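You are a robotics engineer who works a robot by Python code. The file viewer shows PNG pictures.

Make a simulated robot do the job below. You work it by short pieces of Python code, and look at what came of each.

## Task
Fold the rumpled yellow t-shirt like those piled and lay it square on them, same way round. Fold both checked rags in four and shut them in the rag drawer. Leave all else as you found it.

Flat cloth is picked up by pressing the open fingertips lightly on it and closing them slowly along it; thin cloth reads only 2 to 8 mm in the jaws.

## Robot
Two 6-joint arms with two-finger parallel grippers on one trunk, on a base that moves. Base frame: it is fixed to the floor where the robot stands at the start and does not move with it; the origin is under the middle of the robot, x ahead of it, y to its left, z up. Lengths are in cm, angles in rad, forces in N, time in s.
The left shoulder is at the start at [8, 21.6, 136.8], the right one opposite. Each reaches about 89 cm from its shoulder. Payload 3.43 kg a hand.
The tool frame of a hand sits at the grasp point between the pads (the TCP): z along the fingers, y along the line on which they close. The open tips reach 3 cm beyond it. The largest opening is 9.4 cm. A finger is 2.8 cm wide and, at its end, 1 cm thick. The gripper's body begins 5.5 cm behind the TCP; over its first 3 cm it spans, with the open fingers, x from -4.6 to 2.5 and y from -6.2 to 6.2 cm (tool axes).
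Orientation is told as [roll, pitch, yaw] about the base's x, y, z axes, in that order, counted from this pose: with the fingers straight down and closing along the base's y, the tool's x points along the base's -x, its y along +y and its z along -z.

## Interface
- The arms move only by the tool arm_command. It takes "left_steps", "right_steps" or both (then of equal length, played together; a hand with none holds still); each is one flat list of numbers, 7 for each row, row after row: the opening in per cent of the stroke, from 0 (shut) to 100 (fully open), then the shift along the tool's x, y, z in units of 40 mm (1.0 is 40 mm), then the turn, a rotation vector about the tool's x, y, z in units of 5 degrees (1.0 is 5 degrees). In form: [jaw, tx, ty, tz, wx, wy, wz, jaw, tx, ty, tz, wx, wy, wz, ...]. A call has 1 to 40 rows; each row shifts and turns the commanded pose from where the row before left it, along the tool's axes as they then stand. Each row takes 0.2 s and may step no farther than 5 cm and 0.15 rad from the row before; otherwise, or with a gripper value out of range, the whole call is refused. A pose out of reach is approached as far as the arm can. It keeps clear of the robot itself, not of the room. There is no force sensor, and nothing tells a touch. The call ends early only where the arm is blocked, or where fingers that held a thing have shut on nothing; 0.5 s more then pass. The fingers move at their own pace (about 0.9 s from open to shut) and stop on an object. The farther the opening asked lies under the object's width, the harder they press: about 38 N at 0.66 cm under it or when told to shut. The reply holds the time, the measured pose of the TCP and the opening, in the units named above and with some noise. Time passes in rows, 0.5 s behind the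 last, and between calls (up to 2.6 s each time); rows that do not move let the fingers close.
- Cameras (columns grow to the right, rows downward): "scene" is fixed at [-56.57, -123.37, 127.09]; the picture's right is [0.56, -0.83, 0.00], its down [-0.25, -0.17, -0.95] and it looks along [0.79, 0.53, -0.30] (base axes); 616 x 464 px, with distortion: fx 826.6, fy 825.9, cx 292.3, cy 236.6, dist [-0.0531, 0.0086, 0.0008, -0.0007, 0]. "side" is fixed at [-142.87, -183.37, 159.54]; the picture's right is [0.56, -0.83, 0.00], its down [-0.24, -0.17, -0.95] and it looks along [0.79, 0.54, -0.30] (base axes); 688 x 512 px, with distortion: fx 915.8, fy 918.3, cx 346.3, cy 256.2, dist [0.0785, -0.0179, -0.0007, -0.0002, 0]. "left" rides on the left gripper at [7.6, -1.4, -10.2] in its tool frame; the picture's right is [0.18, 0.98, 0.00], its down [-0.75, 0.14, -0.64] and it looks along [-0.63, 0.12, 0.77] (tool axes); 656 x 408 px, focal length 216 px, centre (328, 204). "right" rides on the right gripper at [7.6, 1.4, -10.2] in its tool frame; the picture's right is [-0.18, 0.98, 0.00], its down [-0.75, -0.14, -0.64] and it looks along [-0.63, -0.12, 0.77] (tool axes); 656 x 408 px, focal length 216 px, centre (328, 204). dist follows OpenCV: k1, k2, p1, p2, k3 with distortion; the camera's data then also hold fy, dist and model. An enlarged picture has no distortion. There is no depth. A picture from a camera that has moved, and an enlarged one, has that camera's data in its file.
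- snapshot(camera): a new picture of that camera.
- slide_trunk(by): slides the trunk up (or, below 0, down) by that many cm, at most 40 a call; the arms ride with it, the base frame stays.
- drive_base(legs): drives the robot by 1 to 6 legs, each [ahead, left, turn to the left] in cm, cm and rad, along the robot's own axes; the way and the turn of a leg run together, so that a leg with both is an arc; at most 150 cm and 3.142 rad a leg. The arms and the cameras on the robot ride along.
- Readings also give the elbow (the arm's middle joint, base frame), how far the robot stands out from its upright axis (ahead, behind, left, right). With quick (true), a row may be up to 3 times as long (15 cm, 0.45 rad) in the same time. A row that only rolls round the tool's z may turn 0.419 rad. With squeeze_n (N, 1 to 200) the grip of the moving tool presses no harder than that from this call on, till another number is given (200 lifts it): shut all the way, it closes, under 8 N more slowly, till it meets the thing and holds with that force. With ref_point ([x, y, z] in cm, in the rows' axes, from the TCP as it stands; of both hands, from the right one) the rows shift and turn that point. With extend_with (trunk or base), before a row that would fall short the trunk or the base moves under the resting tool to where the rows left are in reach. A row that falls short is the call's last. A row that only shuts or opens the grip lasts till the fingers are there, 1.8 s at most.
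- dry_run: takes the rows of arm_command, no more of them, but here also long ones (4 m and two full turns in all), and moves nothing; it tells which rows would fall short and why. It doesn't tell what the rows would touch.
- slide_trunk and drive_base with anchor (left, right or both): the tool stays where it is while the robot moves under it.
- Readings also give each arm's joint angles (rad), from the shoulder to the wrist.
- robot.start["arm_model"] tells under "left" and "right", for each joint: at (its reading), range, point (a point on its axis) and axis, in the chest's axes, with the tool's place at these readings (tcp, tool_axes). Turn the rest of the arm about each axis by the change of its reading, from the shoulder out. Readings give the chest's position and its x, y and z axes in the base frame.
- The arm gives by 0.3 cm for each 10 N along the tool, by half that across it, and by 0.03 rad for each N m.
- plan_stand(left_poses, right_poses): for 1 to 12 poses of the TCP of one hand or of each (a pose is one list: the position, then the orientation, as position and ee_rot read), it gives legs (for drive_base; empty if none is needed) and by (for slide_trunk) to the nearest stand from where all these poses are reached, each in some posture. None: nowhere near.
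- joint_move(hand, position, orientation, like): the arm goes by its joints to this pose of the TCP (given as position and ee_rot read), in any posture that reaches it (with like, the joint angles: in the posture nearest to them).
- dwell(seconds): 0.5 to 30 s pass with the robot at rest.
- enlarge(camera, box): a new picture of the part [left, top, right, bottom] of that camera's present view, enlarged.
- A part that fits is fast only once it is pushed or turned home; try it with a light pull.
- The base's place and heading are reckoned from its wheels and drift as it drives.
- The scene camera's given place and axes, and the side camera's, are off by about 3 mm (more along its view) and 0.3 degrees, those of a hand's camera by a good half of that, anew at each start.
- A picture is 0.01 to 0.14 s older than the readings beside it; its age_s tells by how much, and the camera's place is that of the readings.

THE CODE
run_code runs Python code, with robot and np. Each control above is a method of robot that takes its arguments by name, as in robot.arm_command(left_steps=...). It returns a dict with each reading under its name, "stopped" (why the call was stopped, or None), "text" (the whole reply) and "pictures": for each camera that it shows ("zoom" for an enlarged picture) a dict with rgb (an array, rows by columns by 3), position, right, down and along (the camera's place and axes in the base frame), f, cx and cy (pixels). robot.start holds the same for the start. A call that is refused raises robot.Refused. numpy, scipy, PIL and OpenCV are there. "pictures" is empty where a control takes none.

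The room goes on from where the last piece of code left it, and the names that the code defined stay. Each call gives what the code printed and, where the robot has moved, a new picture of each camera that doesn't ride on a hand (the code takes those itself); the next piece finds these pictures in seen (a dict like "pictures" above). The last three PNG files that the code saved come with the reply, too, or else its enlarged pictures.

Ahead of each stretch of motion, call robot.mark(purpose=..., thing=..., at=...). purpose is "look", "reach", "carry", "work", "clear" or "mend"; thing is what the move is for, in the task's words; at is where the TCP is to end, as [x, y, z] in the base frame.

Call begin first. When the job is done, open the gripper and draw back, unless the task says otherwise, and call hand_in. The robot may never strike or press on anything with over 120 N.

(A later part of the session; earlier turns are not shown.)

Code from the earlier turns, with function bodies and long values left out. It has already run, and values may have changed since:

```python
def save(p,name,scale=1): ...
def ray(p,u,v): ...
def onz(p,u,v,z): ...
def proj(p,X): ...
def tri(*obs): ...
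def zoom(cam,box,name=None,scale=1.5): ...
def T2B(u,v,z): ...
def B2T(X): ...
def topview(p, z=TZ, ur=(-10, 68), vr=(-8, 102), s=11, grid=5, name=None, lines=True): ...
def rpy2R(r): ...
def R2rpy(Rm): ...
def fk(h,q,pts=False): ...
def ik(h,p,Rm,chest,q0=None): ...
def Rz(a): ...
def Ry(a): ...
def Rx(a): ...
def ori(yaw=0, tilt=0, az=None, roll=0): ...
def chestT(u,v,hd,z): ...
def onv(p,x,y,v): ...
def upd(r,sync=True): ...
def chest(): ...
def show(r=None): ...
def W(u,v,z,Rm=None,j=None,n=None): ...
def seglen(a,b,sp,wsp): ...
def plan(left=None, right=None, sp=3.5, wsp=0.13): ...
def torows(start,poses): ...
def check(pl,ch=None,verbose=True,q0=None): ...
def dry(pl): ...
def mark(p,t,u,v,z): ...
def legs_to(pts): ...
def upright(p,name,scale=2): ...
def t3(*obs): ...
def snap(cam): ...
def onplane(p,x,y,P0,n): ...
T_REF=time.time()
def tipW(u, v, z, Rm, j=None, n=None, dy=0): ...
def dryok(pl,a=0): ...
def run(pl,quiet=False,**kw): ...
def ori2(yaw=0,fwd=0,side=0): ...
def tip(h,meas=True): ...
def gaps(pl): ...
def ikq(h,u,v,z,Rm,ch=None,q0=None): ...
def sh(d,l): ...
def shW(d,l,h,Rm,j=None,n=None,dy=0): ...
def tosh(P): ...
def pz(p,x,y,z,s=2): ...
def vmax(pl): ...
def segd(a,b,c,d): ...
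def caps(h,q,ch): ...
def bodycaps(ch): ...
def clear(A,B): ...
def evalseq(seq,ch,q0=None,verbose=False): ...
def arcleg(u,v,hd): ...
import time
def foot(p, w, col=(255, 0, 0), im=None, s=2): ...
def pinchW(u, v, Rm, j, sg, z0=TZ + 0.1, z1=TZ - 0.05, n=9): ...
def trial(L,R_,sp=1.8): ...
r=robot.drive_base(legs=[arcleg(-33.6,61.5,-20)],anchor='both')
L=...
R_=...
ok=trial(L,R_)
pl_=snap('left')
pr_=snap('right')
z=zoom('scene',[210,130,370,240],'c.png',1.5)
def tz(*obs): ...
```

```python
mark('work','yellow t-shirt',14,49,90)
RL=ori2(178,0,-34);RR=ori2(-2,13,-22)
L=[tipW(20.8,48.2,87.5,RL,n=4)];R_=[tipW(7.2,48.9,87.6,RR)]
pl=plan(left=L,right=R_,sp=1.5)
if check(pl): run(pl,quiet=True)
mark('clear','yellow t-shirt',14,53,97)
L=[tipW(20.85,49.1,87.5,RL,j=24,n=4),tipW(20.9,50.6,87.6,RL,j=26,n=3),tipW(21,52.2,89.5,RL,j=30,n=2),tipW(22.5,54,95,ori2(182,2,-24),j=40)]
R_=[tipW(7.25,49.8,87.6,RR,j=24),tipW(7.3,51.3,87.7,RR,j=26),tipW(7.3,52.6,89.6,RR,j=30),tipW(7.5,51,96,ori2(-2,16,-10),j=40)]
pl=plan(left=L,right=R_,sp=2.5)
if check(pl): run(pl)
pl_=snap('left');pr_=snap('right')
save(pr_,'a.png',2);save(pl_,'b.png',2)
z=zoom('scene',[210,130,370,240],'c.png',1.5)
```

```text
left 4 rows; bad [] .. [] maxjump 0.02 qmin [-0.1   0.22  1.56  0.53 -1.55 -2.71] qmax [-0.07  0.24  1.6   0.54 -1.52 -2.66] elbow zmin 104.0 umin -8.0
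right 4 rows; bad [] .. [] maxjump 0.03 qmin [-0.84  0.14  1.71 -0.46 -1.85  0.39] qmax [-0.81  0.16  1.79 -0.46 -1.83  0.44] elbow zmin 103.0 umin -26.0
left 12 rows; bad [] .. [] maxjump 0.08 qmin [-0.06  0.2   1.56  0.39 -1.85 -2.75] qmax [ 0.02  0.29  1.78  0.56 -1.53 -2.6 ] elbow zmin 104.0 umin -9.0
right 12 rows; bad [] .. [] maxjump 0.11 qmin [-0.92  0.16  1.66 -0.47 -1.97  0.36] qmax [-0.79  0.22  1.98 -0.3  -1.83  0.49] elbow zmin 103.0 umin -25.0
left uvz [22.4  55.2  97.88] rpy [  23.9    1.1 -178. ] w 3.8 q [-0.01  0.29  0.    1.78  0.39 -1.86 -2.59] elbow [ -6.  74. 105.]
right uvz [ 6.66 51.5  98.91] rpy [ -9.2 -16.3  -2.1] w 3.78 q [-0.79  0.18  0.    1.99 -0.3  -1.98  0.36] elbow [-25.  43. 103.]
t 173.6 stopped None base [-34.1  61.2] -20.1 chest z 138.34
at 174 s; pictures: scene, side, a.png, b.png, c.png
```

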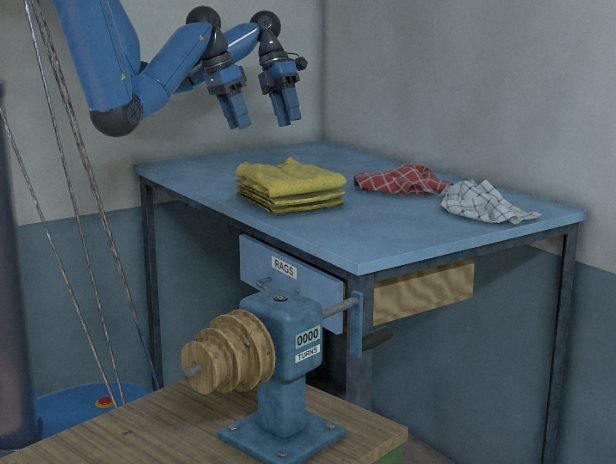

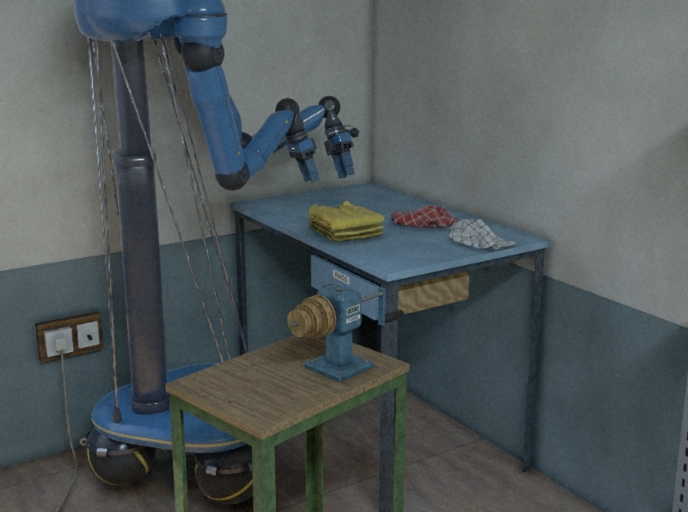

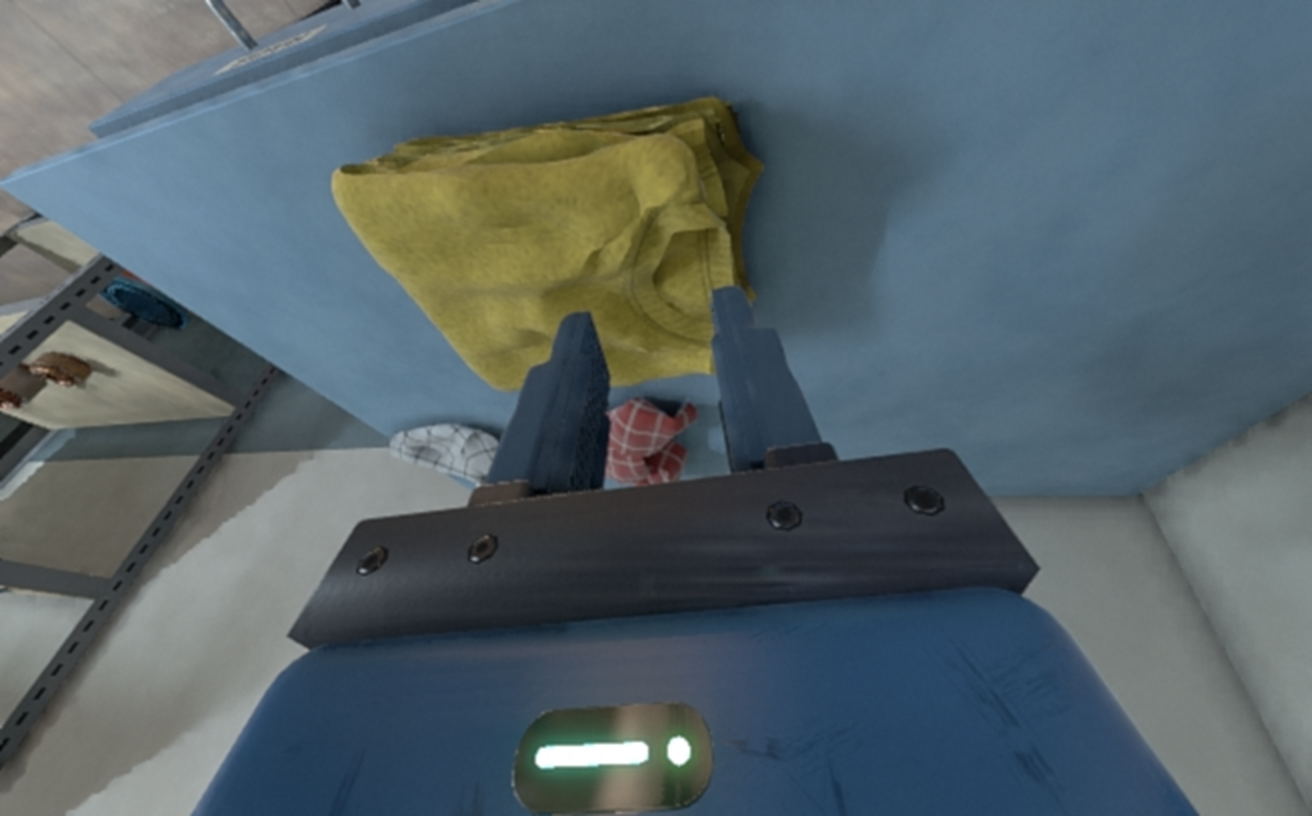

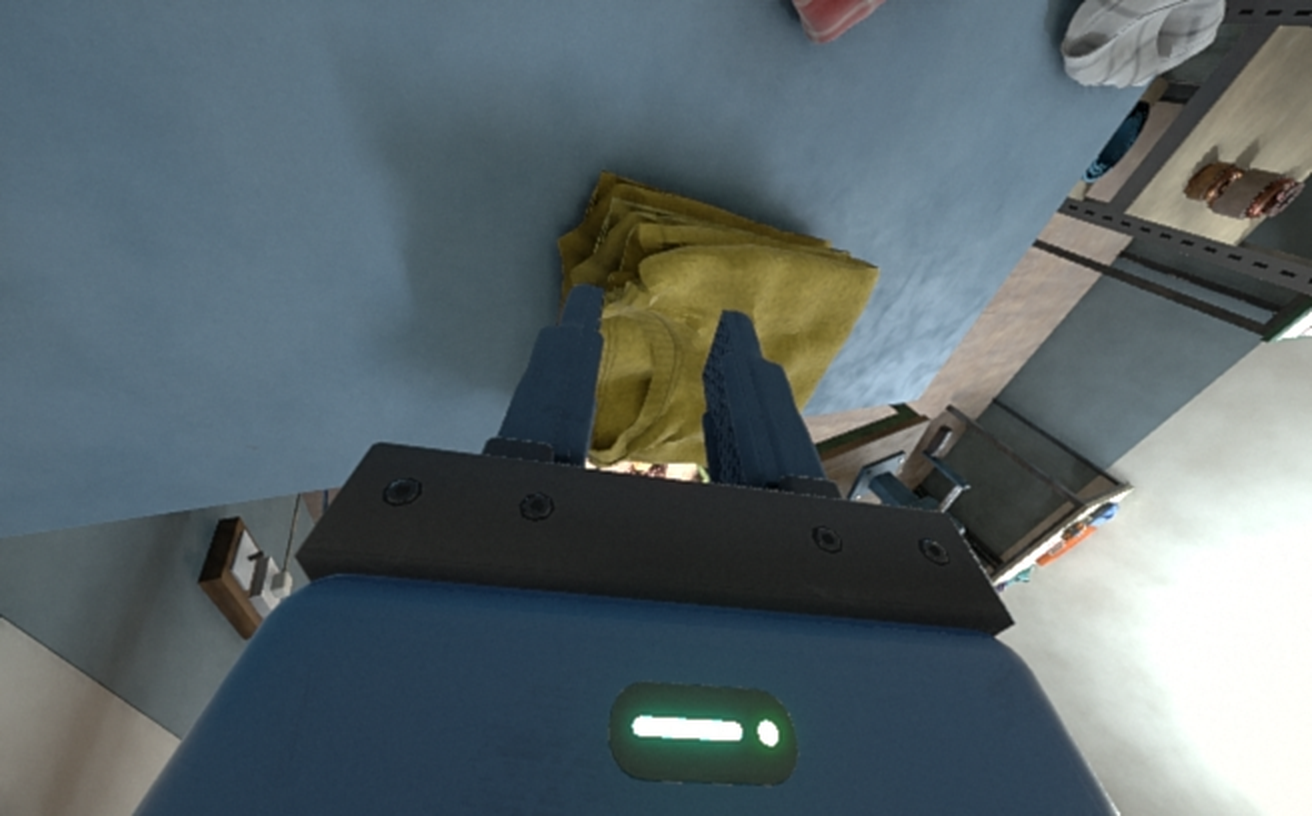

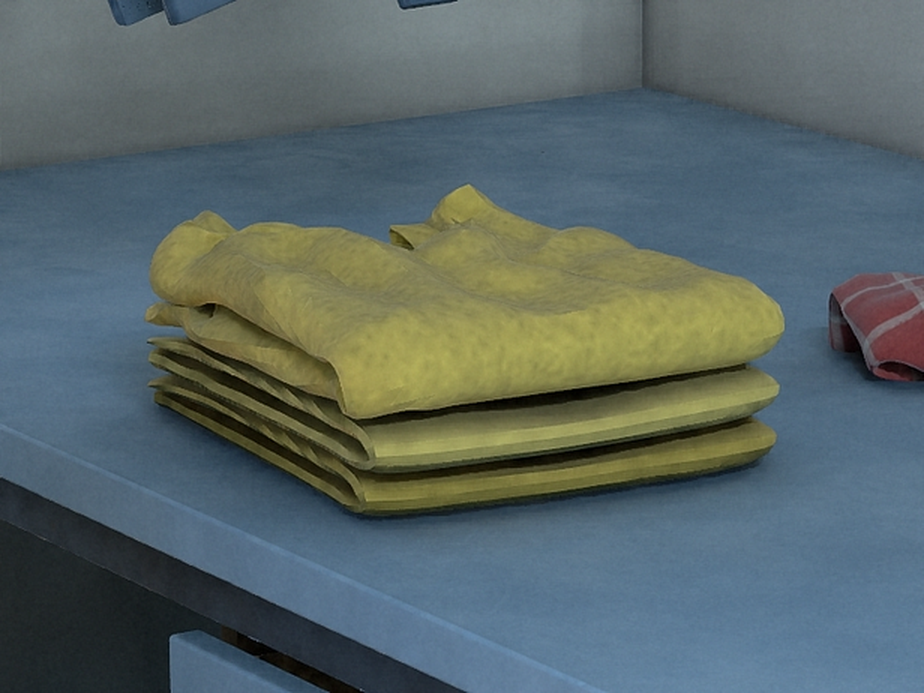

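```python
za=zoom('right',[150,30,400,210],'a.png',1.8)
zb=zoom('left',[260,70,460,240],'b.png',1.8)
zc=zoom('side',[295,185,400,250],'c.png',1.5)
```

```text
at 174 s; pictures: a.png, b.png, c.png
```

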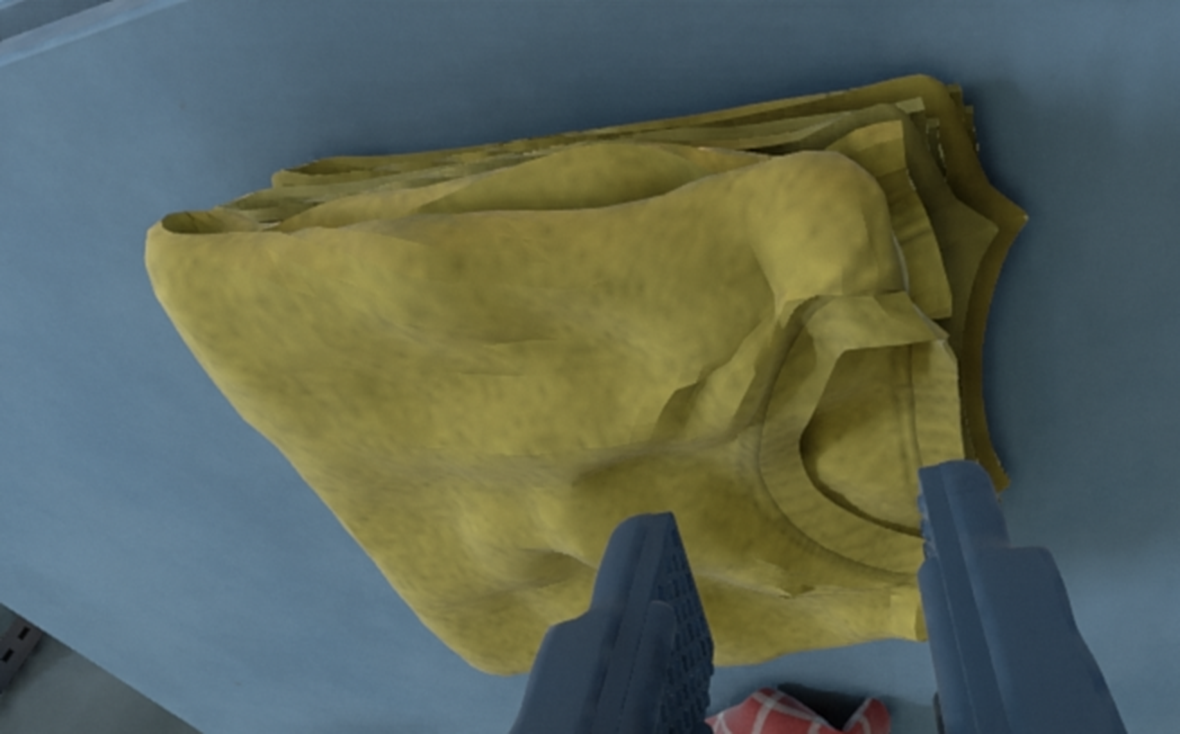

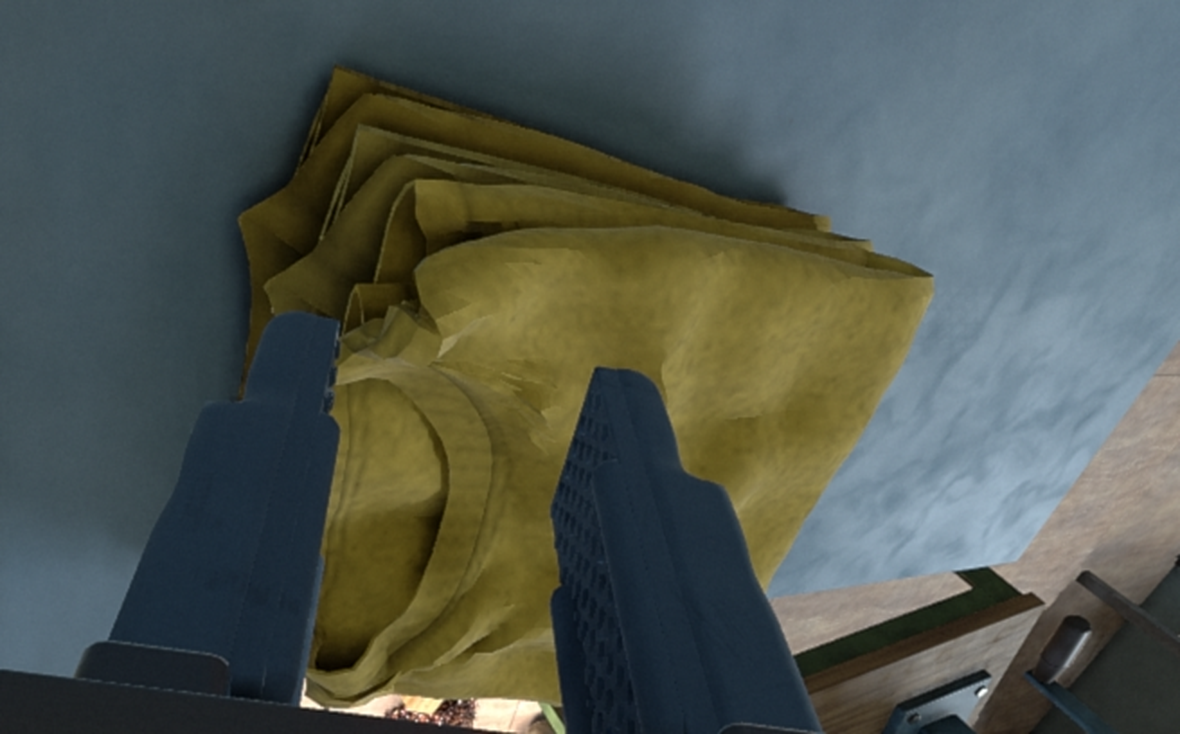

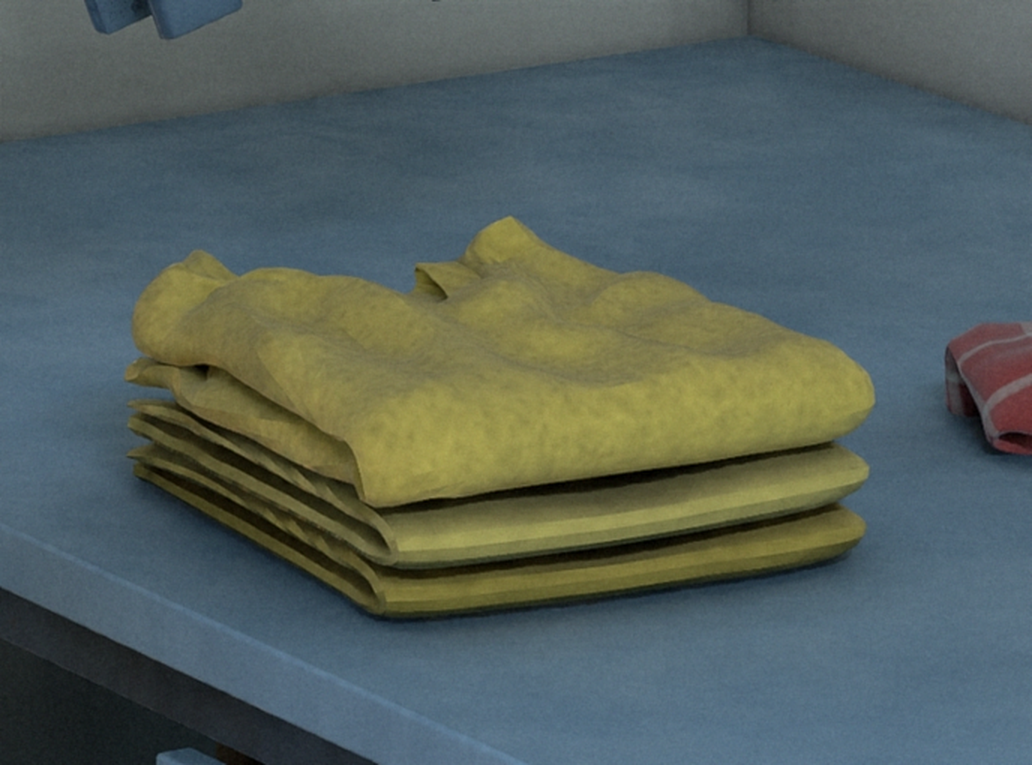

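```python
def atplane(p,x,y,s,ax,val):
    # point on the ray where table coordinate ax equals val
    o=B2T(p['position']);d=B2T(onz(p,x/s,y/s,80.))-o
    return (o+d*(val-o[ax])/d[ax]).round(1)
print('near shoulder top',atplane(z,205,212,1.5,1,50.5),'far shoulder top',atplane(z,468,186,1.5,1,49.5))
print('mid bump',atplane(z,300,228,1.5,1,44),'far mid',atplane(z,590,229,1.5,0,19.5),'fold top',atplane(z,500,310,1.5,1,33.5))
print('pile2 top at fold',atplane(z,500,415,1.5,1,32.5),'table',atplane(z,500,503,1.5,1,33))
print('collar near corner',tz((za,948,338,1.8),(zb,310,685,1.8)))
print('front collar low',tz((za,800,440,1.8),(zb,447,490,1.8)))
topview(pr_,z=86.6,ur=(0,28),vr=(27,58),s=24,grid=2,name='a.png')
```

```text
near shoulder top [ 7.7 50.5 87.9] far shoulder top [19.3 49.5 87.8]
mid bump [ 8.  44.  88.4] far mid [19.5 41.4 87.5] fold top [ 9.9 33.5 87.1]
pile2 top at fold [ 9.3 32.5 83.5] table [ 9.6 33.  80. ]
collar near corner (array([ 9.08, 52.94, 88.29]), array([0.18, 0.18]))
front collar low (array([13.77, 47.92, 85.23]), array([0.09, 0.09]))
at 174 s; pictures: a.png
```

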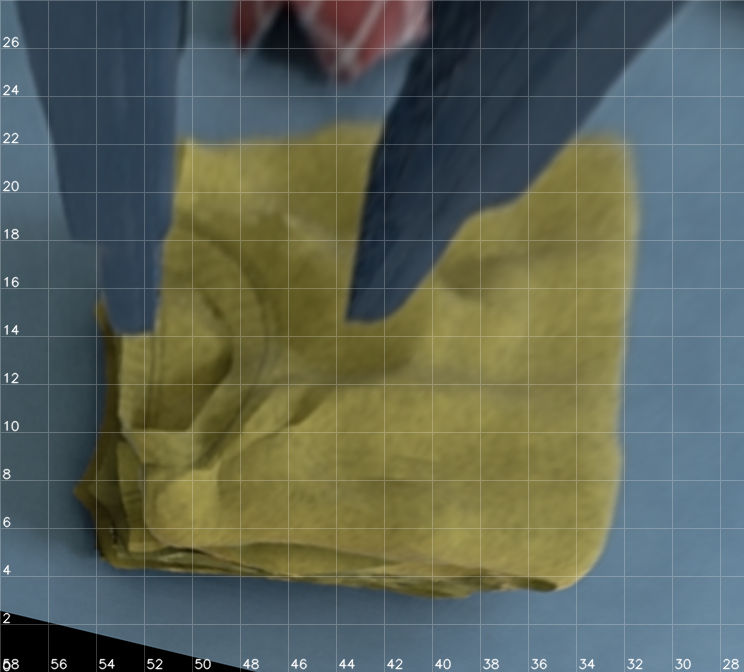

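```python
z1=zoom('scene',[345,145,455,215],'a.png',1.8)
z2=zoom('scene',[432,160,548,236],'b.png',1.8)
z3=zoom('right',[180,180,370,260],'c.png',1.8)
```

```text
at 174 s; pictures: a.png, b.png, c.png
```

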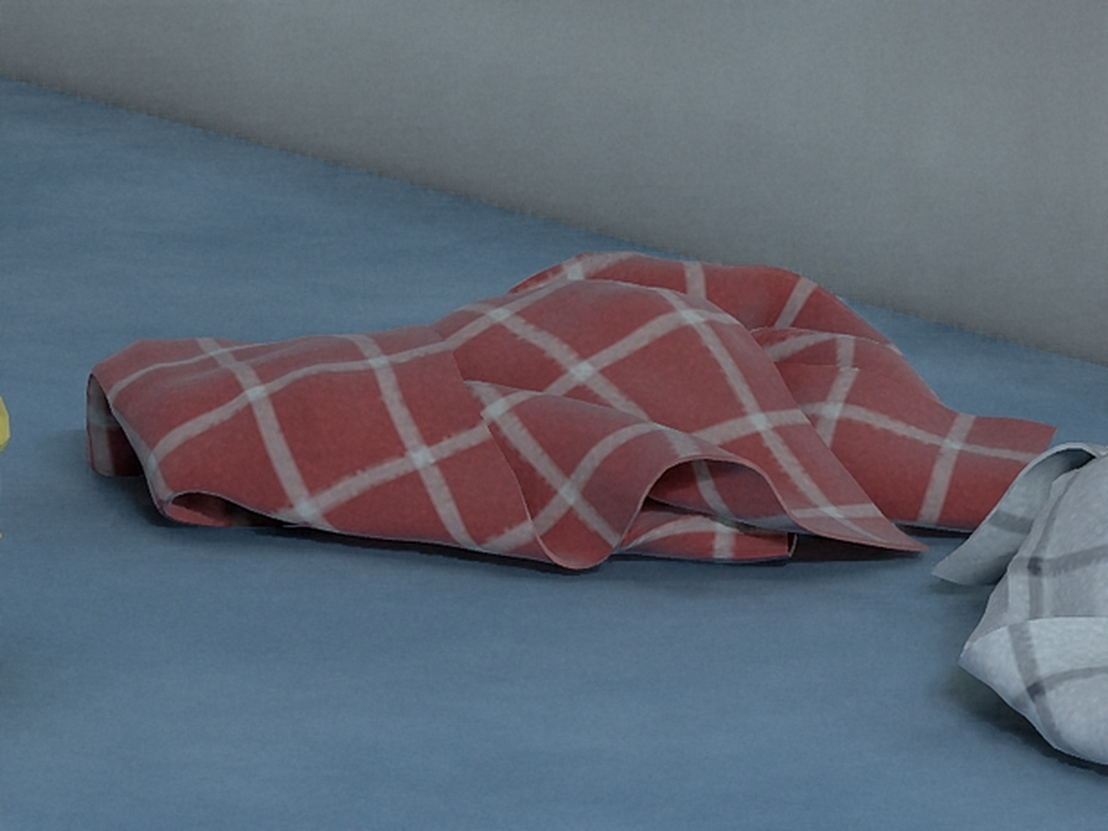

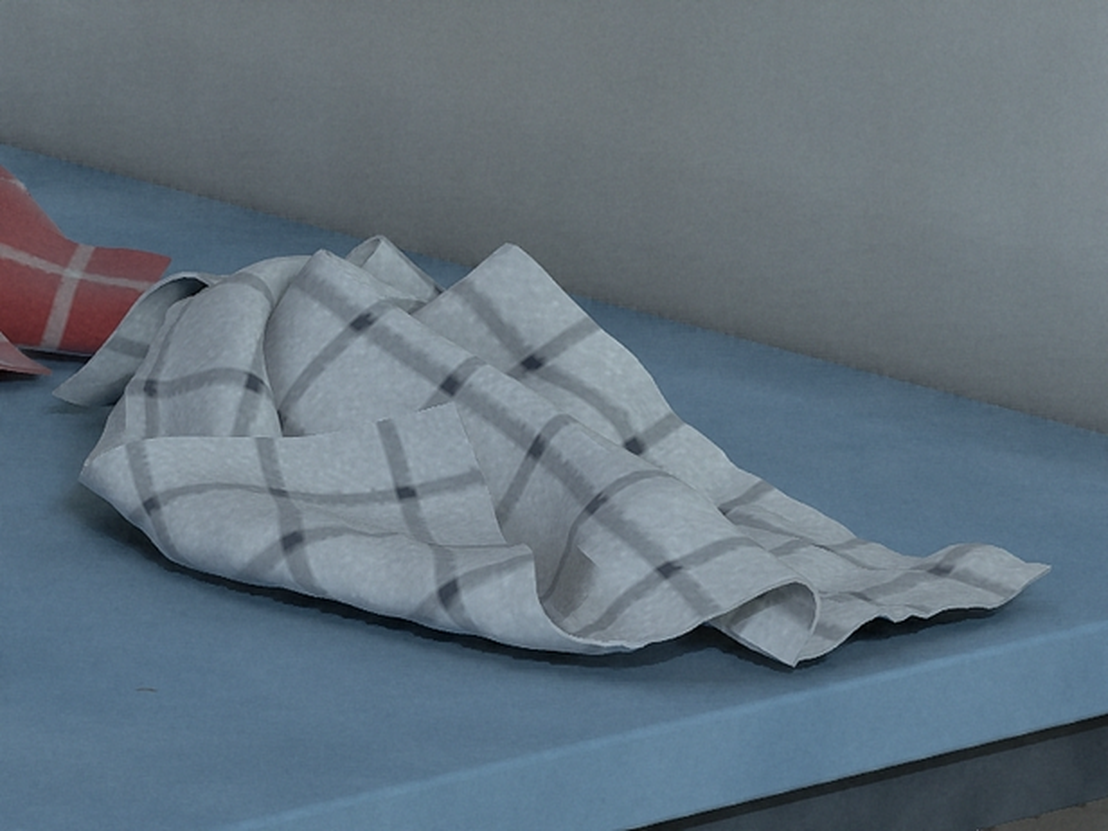

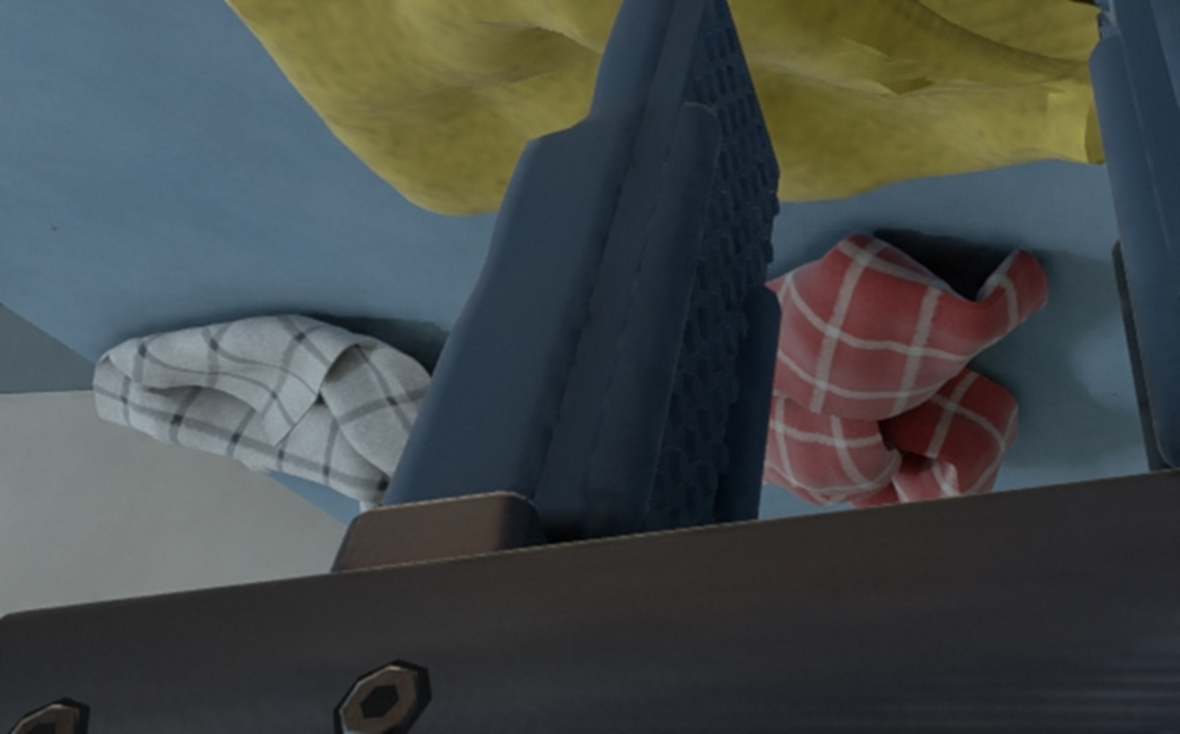

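```python
mark('work','yellow t-shirt',13.7,46,88)
RL=ori2(181,0,-1);RR=ori2(0,13,0)
L=[tipW(19.8,46.5,90.5,ori2(181,0,-6),j=72),tipW(19.4,45.6,87.8,RL,j=72),tipW(19.4,45.6,85.0,RL,j=72,n=3),tipW(19.4,45.6,85.0,RL,n=1),tipW(20.5,45.6,91,RL,n=3)]
R_=[tipW(7.9,47.2,90.8,ori2(0,14,-2),j=68),tipW(8.0,46.9,88.2,RR,j=68),tipW(8.0,46.9,85.3,RR,j=68),None,tipW(8.0,46.0,92,ori2(0,16,0))]
print(evalseq([dict(left=a,right=b) for a,b in zip(L,R_) if b],chest(),verbose=True))
pl=plan(left=L,right=R_,sp=3)
if check(pl): run(pl)
zq=zoom('scene',[210,130,370,240],'c.png',1.5)
```

```text
left [-0.31  0.41  1.51  0.09 -1.85 -2.44] 0.0 body 7.5   right [-0.61  0.1   1.94 -0.1  -1.81  0.23] 0.0 body -0.5 arms 1.8
   left [-0.36  0.44  1.37  0.01 -1.8  -2.41] 0.0 body 7.7   right [-0.58  0.08  1.88 -0.05 -1.74  0.21] 0.0 body -0.2 arms 0.7
   left [-0.36  0.43  1.3   0.01 -1.72 -2.41] 0.0 body 7.5   right [-0.58  0.06  1.8  -0.05 -1.65  0.22] 0.0 body -0.3 arms 0.8
   left [-0.34  0.48  1.41  0.01 -1.88 -2.42] 0.0 body 9.0   right [-0.56  0.08  2.   -0.06 -1.8   0.19] 0.0 body -0.0 arms 1.4
(0.0, np.float64(0.7), np.float64(-0.5))
left 12 rows; bad [] .. [] maxjump 0.13 qmin [-0.36  0.31  1.3   0.01 -1.88 -2.56] qmax [-0.09  0.48  1.73  0.31 -1.72 -2.41] elbow zmin 105.0 umin -6.0
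right 12 rows; bad [] .. [] maxjump 0.07 qmin [-0.75  0.06  1.8  -0.25 -1.93  0.19] qmax [-0.56  0.16  2.   -0.05 -1.65  0.33] elbow zmin 102.0 umin -28.0
left uvz [20.53 45.79 94.09] rpy [ 1.200e+00 -1.000e-01 -1.791e+02] w 6.8 q [-0.34  0.48  0.    1.42  0.02 -1.88 -2.43] elbow [ -4.  66. 108.]
right uvz [ 7.11 45.98 94.95] rpy [  0.  -16.   -0.1] w 6.4 q [-0.56  0.08  0.    2.   -0.06 -1.8   0.19] elbow [-27.  40. 102.]
t 176.4 stopped None base [-34.1  61.2] -20.1 chest z 138.34
at 176 s; pictures: scene, side, c.png
```

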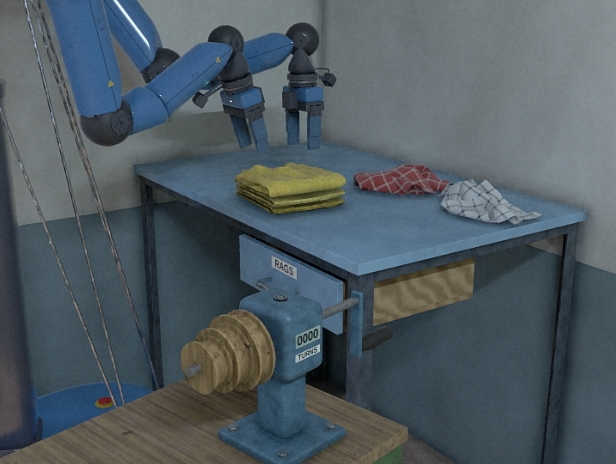

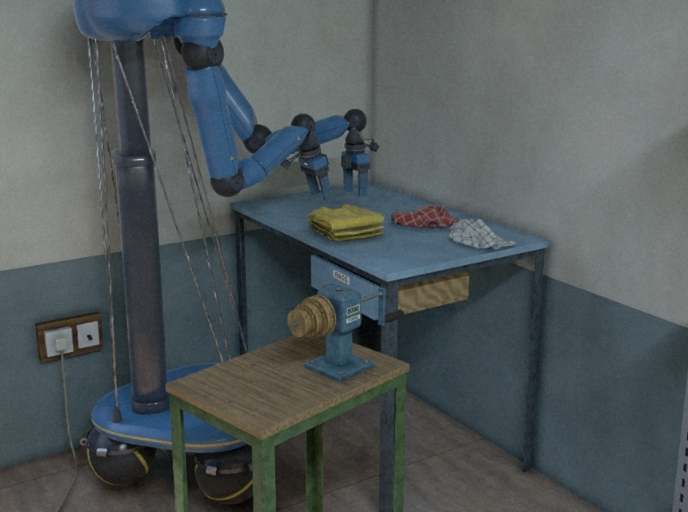

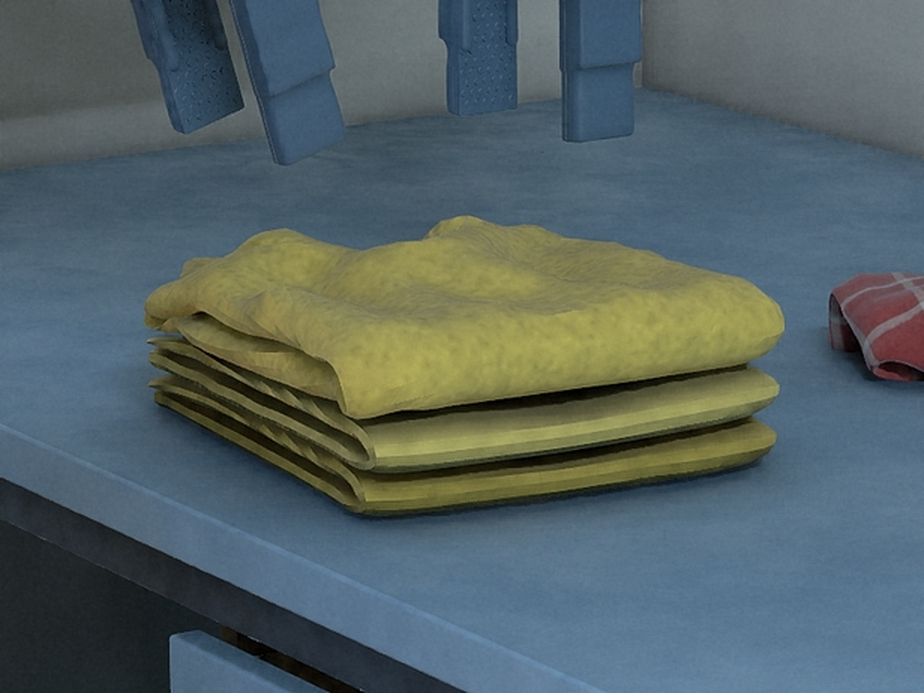

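```python
mark('work','yellow t-shirt',14,37.5,88)
RL=ori2(181,0,0);RR=ori2(0,14,0)
L=[tipW(19.4,42,89.3,RL),tipW(19.3,41.6,85.0,RL,n=3),tipW(19.6,41,89.3,RL,n=2),tipW(20.4,37.4,89,RL,n=2),tipW(20.4,37.0,84.7,RL,n=3),tipW(21.5,37,90.5,RL,n=2)]
R_=[tipW(7.9,43.6,89.8,RR),tipW(7.9,43.3,85.3,RR),tipW(8.1,42.6,89.8,RR),tipW(9,38.2,89.5,RR),tipW(9,37.8,85.0,RR),tipW(9,37.5,91.5,ori2(0,16,0))]
print(evalseq([dict(left=a,right=b) for a,b in zip(L,R_) if b],chest()))
pl=plan(left=L,right=R_,sp=3.2)
if check(pl): run(pl)
zq=zoom('scene',[210,130,370,240],'c.png',1.5)
pl_=snap('left');pr_=snap('right')
save(pr_,'a.png',2);save(pl_,'b.png',2)
```

```text
(0.0, np.float64(1.1), np.float64(0.6))
left 15 rows; bad [] .. [] maxjump 0.1 qmin [-0.47  0.5   0.86 -0.   -1.84 -2.39] qmax [-0.38  0.71  1.35  0.01 -1.54 -2.31] elbow zmin 108.0 umin -4.0
right 15 rows; bad [] .. [] maxjump 0.07 qmin [-0.53  0.03  1.8  -0.05 -1.78 -0.03] qmax [-0.32  0.08  1.98  0.01 -1.61  0.16] elbow zmin 102.0 umin -29.0
left uvz [21.5  37.05 93.64] rpy [ 2.000e-01 -1.000e-01 -1.791e+02] w 6.8 q [-0.45  0.7   0.    1.02  0.   -1.72 -2.32] elbow [ -1.  60. 113.]
right uvz [ 8.09 37.5  94.4 ] rpy [  0.2 -16.   -0.1] w 6.4 q [-0.32  0.08  0.    1.98  0.01 -1.78 -0.02] elbow [-27.  38. 102.]
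t 179.9 stopped None base [-34.1  61.2] -20.1 chest z 138.34
at 180 s; pictures: scene, side, c.png, a.png, b.png
```

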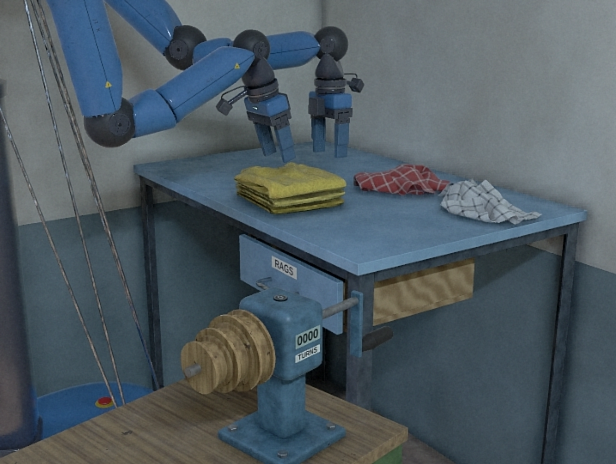

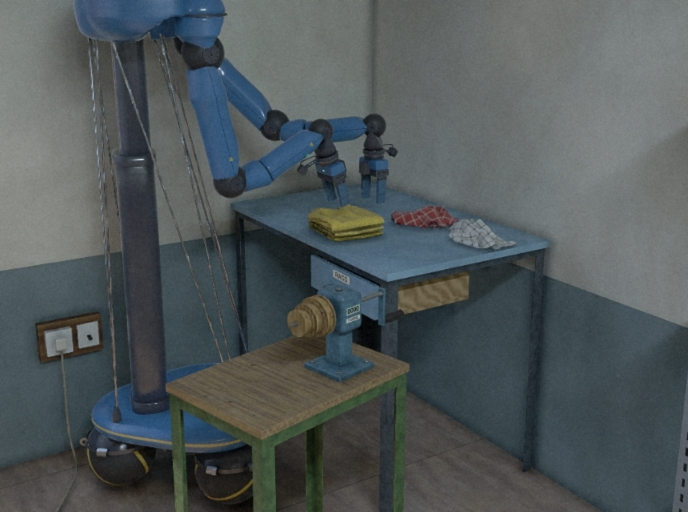

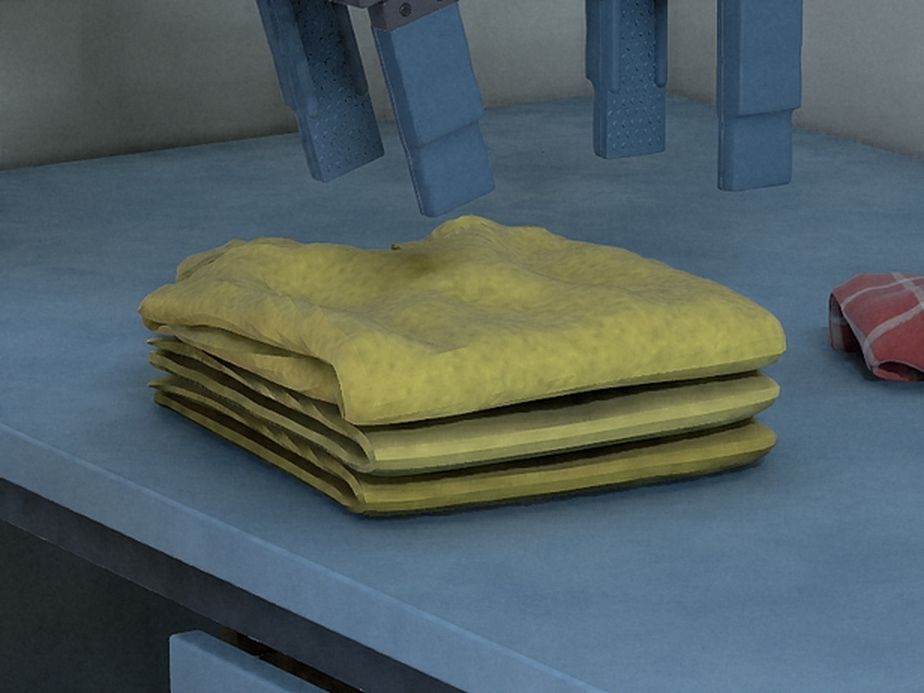

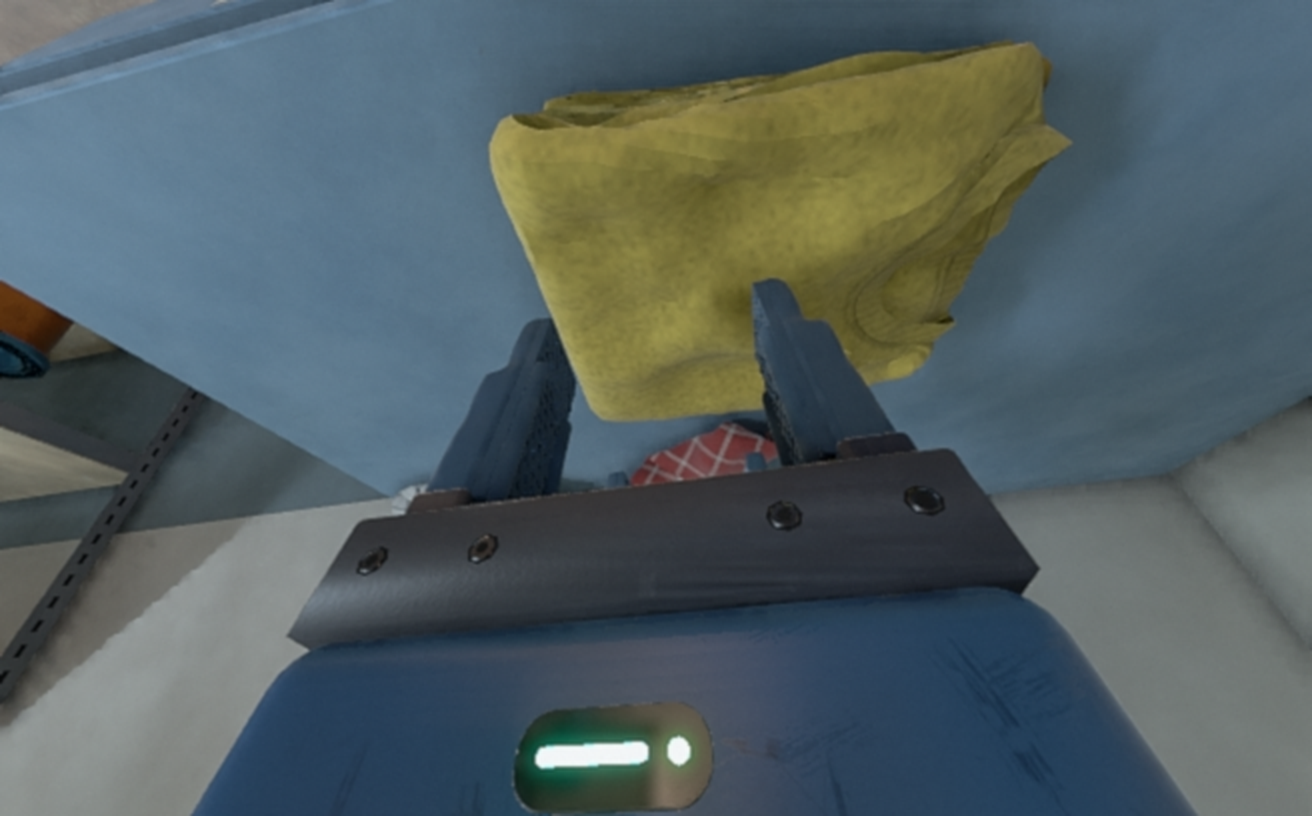

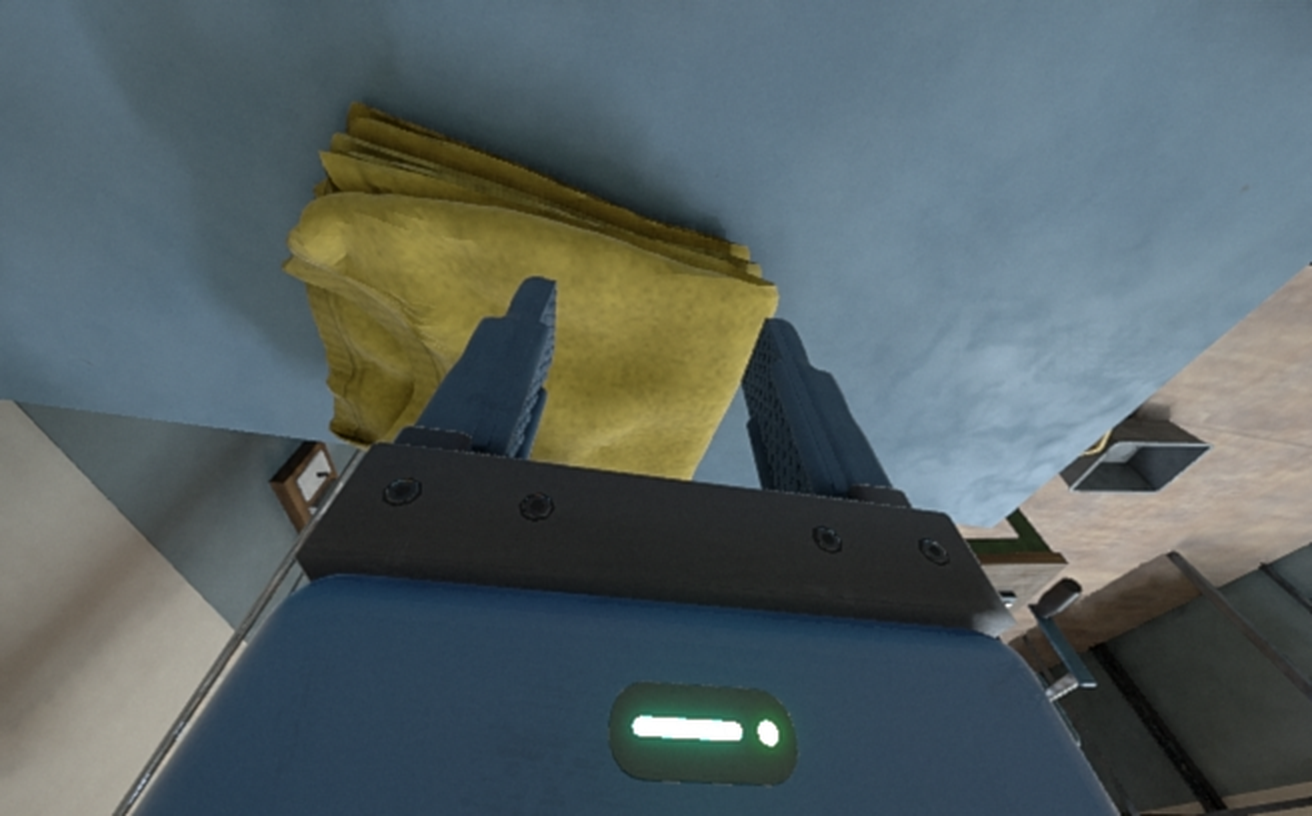

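```python
print((time.time()-T_REF)/60)
for n,(x,y,zz) in dict(C1=(927,550,80),C2=(1055,428,82),C2b=(1055,428,80),tuck=(90,470,79.6),e1=(165,515,79.7),e2=(585,570,79.6),e3=(790,560,79.6)).items(): print(n,pz(z1,x,y,zz,1.8))
for n,(x,y,zz) in dict(W1=(455,405,84),W2=(795,665,79.7),W3=(1050,567,80.2),W4=(52,393,80),e1=(80,480,81),e2=(640,650,79.7)).items(): print(n,pz(z2,x,y,zz,1.8))
print('W1',tz((z2,455,405,1.8),(z3,277,443,1.8)),'e1',tz((z2,80,480,1.8),(z3,357,345,1.8)))
print('red e1',tz((z1,165,500,1.8),(z3,860,236,1.8)),'red tuck top',tz((z1,92,375,1.8),(z3,980,303,1.8)))
for (bu,bv,hd,cz) in ((-27,58,-18,140),(-26,55,-18,140),(-26,55,-18,143)):
    ch=chestT(bu,bv,hd,cz)
    print(bu,bv,hd,cz,evalseq([dict(left=tipW(36,44,97,ori2(180,32,-10)),right=tipW(27,20,97,ori2(0,22,0)))],ch,verbose=True))
```

```text
70.28358432849248
C1 [45.3 28.2 80. ]
C2 [50.2 29.2 82. ]
C2b [56.2 35.2 80. ]
tuck [35.2 46.2 79.6]
e1 [33.7 41.4 79.7]
e2 [38.7 32.3 79.6]
e3 [43.2 30.4 79.6]
W1 [39.7  9.8 84. ]
W2 [41.9  1.7 79.7]
W3 [51.1  2.6 80.2]
W4 [44.  26.7 80. ]
e1 [36.4 17.8 81. ]
e2 [40.   4.3 79.7]
W1 (array([41.3 , 11.15, 83.75]), array([0.29, 0.29])) e1 (array([36.62, 17.73, 81.46]), array([0.51, 0.51]))
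red e1 (array([33.04, 40.45, 80.53]), array([0.21, 0.21])) red tuck top (array([34.18, 44.65, 82.65]), array([0.34, 0.34]))
   left [-0.34  0.34  1.65 -0.18 -1.44 -2.56] 0.0 body 5.3   right [ 0.01  0.38  1.66  0.12 -1.68 -0.29] 0.0 body 10.2 arms 12.6
-27 58 -18 140 (0.0, np.float64(12.6), np.float64(5.3))
   left [-0.3   0.27  1.75 -0.16 -1.46 -2.61] 0.0 body 4.2   right [-0.04  0.33  1.74  0.1  -1.69 -0.24] 0.0 body 8.4 arms 12.6
-26 55 -18 140 (0.0, np.float64(12.6), np.float64(4.2))
   left [-0.3   0.25  1.69 -0.16 -1.37 -2.59] 0.0 body 3.9   right [-0.04  0.3   1.68  0.1  -1.61 -0.25] 0.0 body 7.9 arms 12.6
-26 55 -18 143 (0.0, np.float64(12.6), np.float64(3.9))
at 180 s; pictures: none, as the robot has not moved
```

```python
mark('reach','red checked rag',40,38,98)
r=robot.drive_base(legs=[arcleg(-24.8,46,-3)]);upd(r);show()
print(tip('left'),tip('right'))
L=[tipW(41,45,95.5,ori2(-172,32,-6),j=50)];R_=[tipW(36,25,96,ori2(0,20,0),j=50)]
pl=plan(left=L,right=R_)
print(evalseq([dict(left=L[0],right=R_[0])],chest(),verbose=True))
if check(pl): run(pl)
pl_=snap('left');pr_=snap('right')
save(pr_,'a.png',2);save(pl_,'b.png',2)
```

```text
left uvz [35.69 39.17 93.54] rpy [ 2.000e-01 -1.000e-01 -1.619e+02] w 6.8 q [-0.45  0.7   0.    1.02  0.   -1.72 -2.32] elbow [  8.  55. 113.]
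right uvz [22.79 35.66 94.37] rpy [  0.  -16.1  17.1] w 6.4 q [-0.33  0.08  0.    1.98  0.01 -1.78 -0.02] elbow [-11.  26. 102.]
t 182.1 stopped None base [-24.9  46.4] -2.8 chest z 138.34
[35.68849112 39.16123512 90.5400195 ] [23.58140802 35.90290246 91.48766419]
   left [-0.37  0.4   1.57 -0.12 -1.42 -2.62] 0.0 body 6.3   right [-0.07  0.36  1.73 -0.01 -1.74  0.02] 0.0 body 8.5 arms 6.9
(0.0, np.float64(6.9), np.float64(6.3))
left 5 rows; bad [] .. [] maxjump 0.15 qmin [-0.44  0.4   1.17 -0.12 -1.69 -2.62] qmax [-0.37  0.63  1.57 -0.04 -1.42 -2.38] elbow zmin 106.0 umin 1.0
right 5 rows; bad [] .. [] maxjump 0.07 qmin [-0.26  0.13  1.73 -0.01 -1.78 -0.03] qmax [-0.07  0.36  1.95  0.01 -1.74  0.02] elbow zmin 103.0 umin -10.0
left uvz [39.3  45.42 98.1 ] rpy [  10.6   30.9 -170.9] w 4.66 q [-0.37  0.4   0.    1.57 -0.13 -1.42 -2.63] elbow [  1.  60. 106.]
right uvz [34.87 25.03 98.89] rpy [  0.1 -20.1   0.2] w 4.68 q [-0.07  0.35  0.    1.73 -0.   -1.74  0.01] elbow [ -2.  24. 106.]
t 183.7 stopped None base [-24.9  46.4] -2.8 chest z 138.35
at 184 s; pictures: scene, side, a.png, b.png
```

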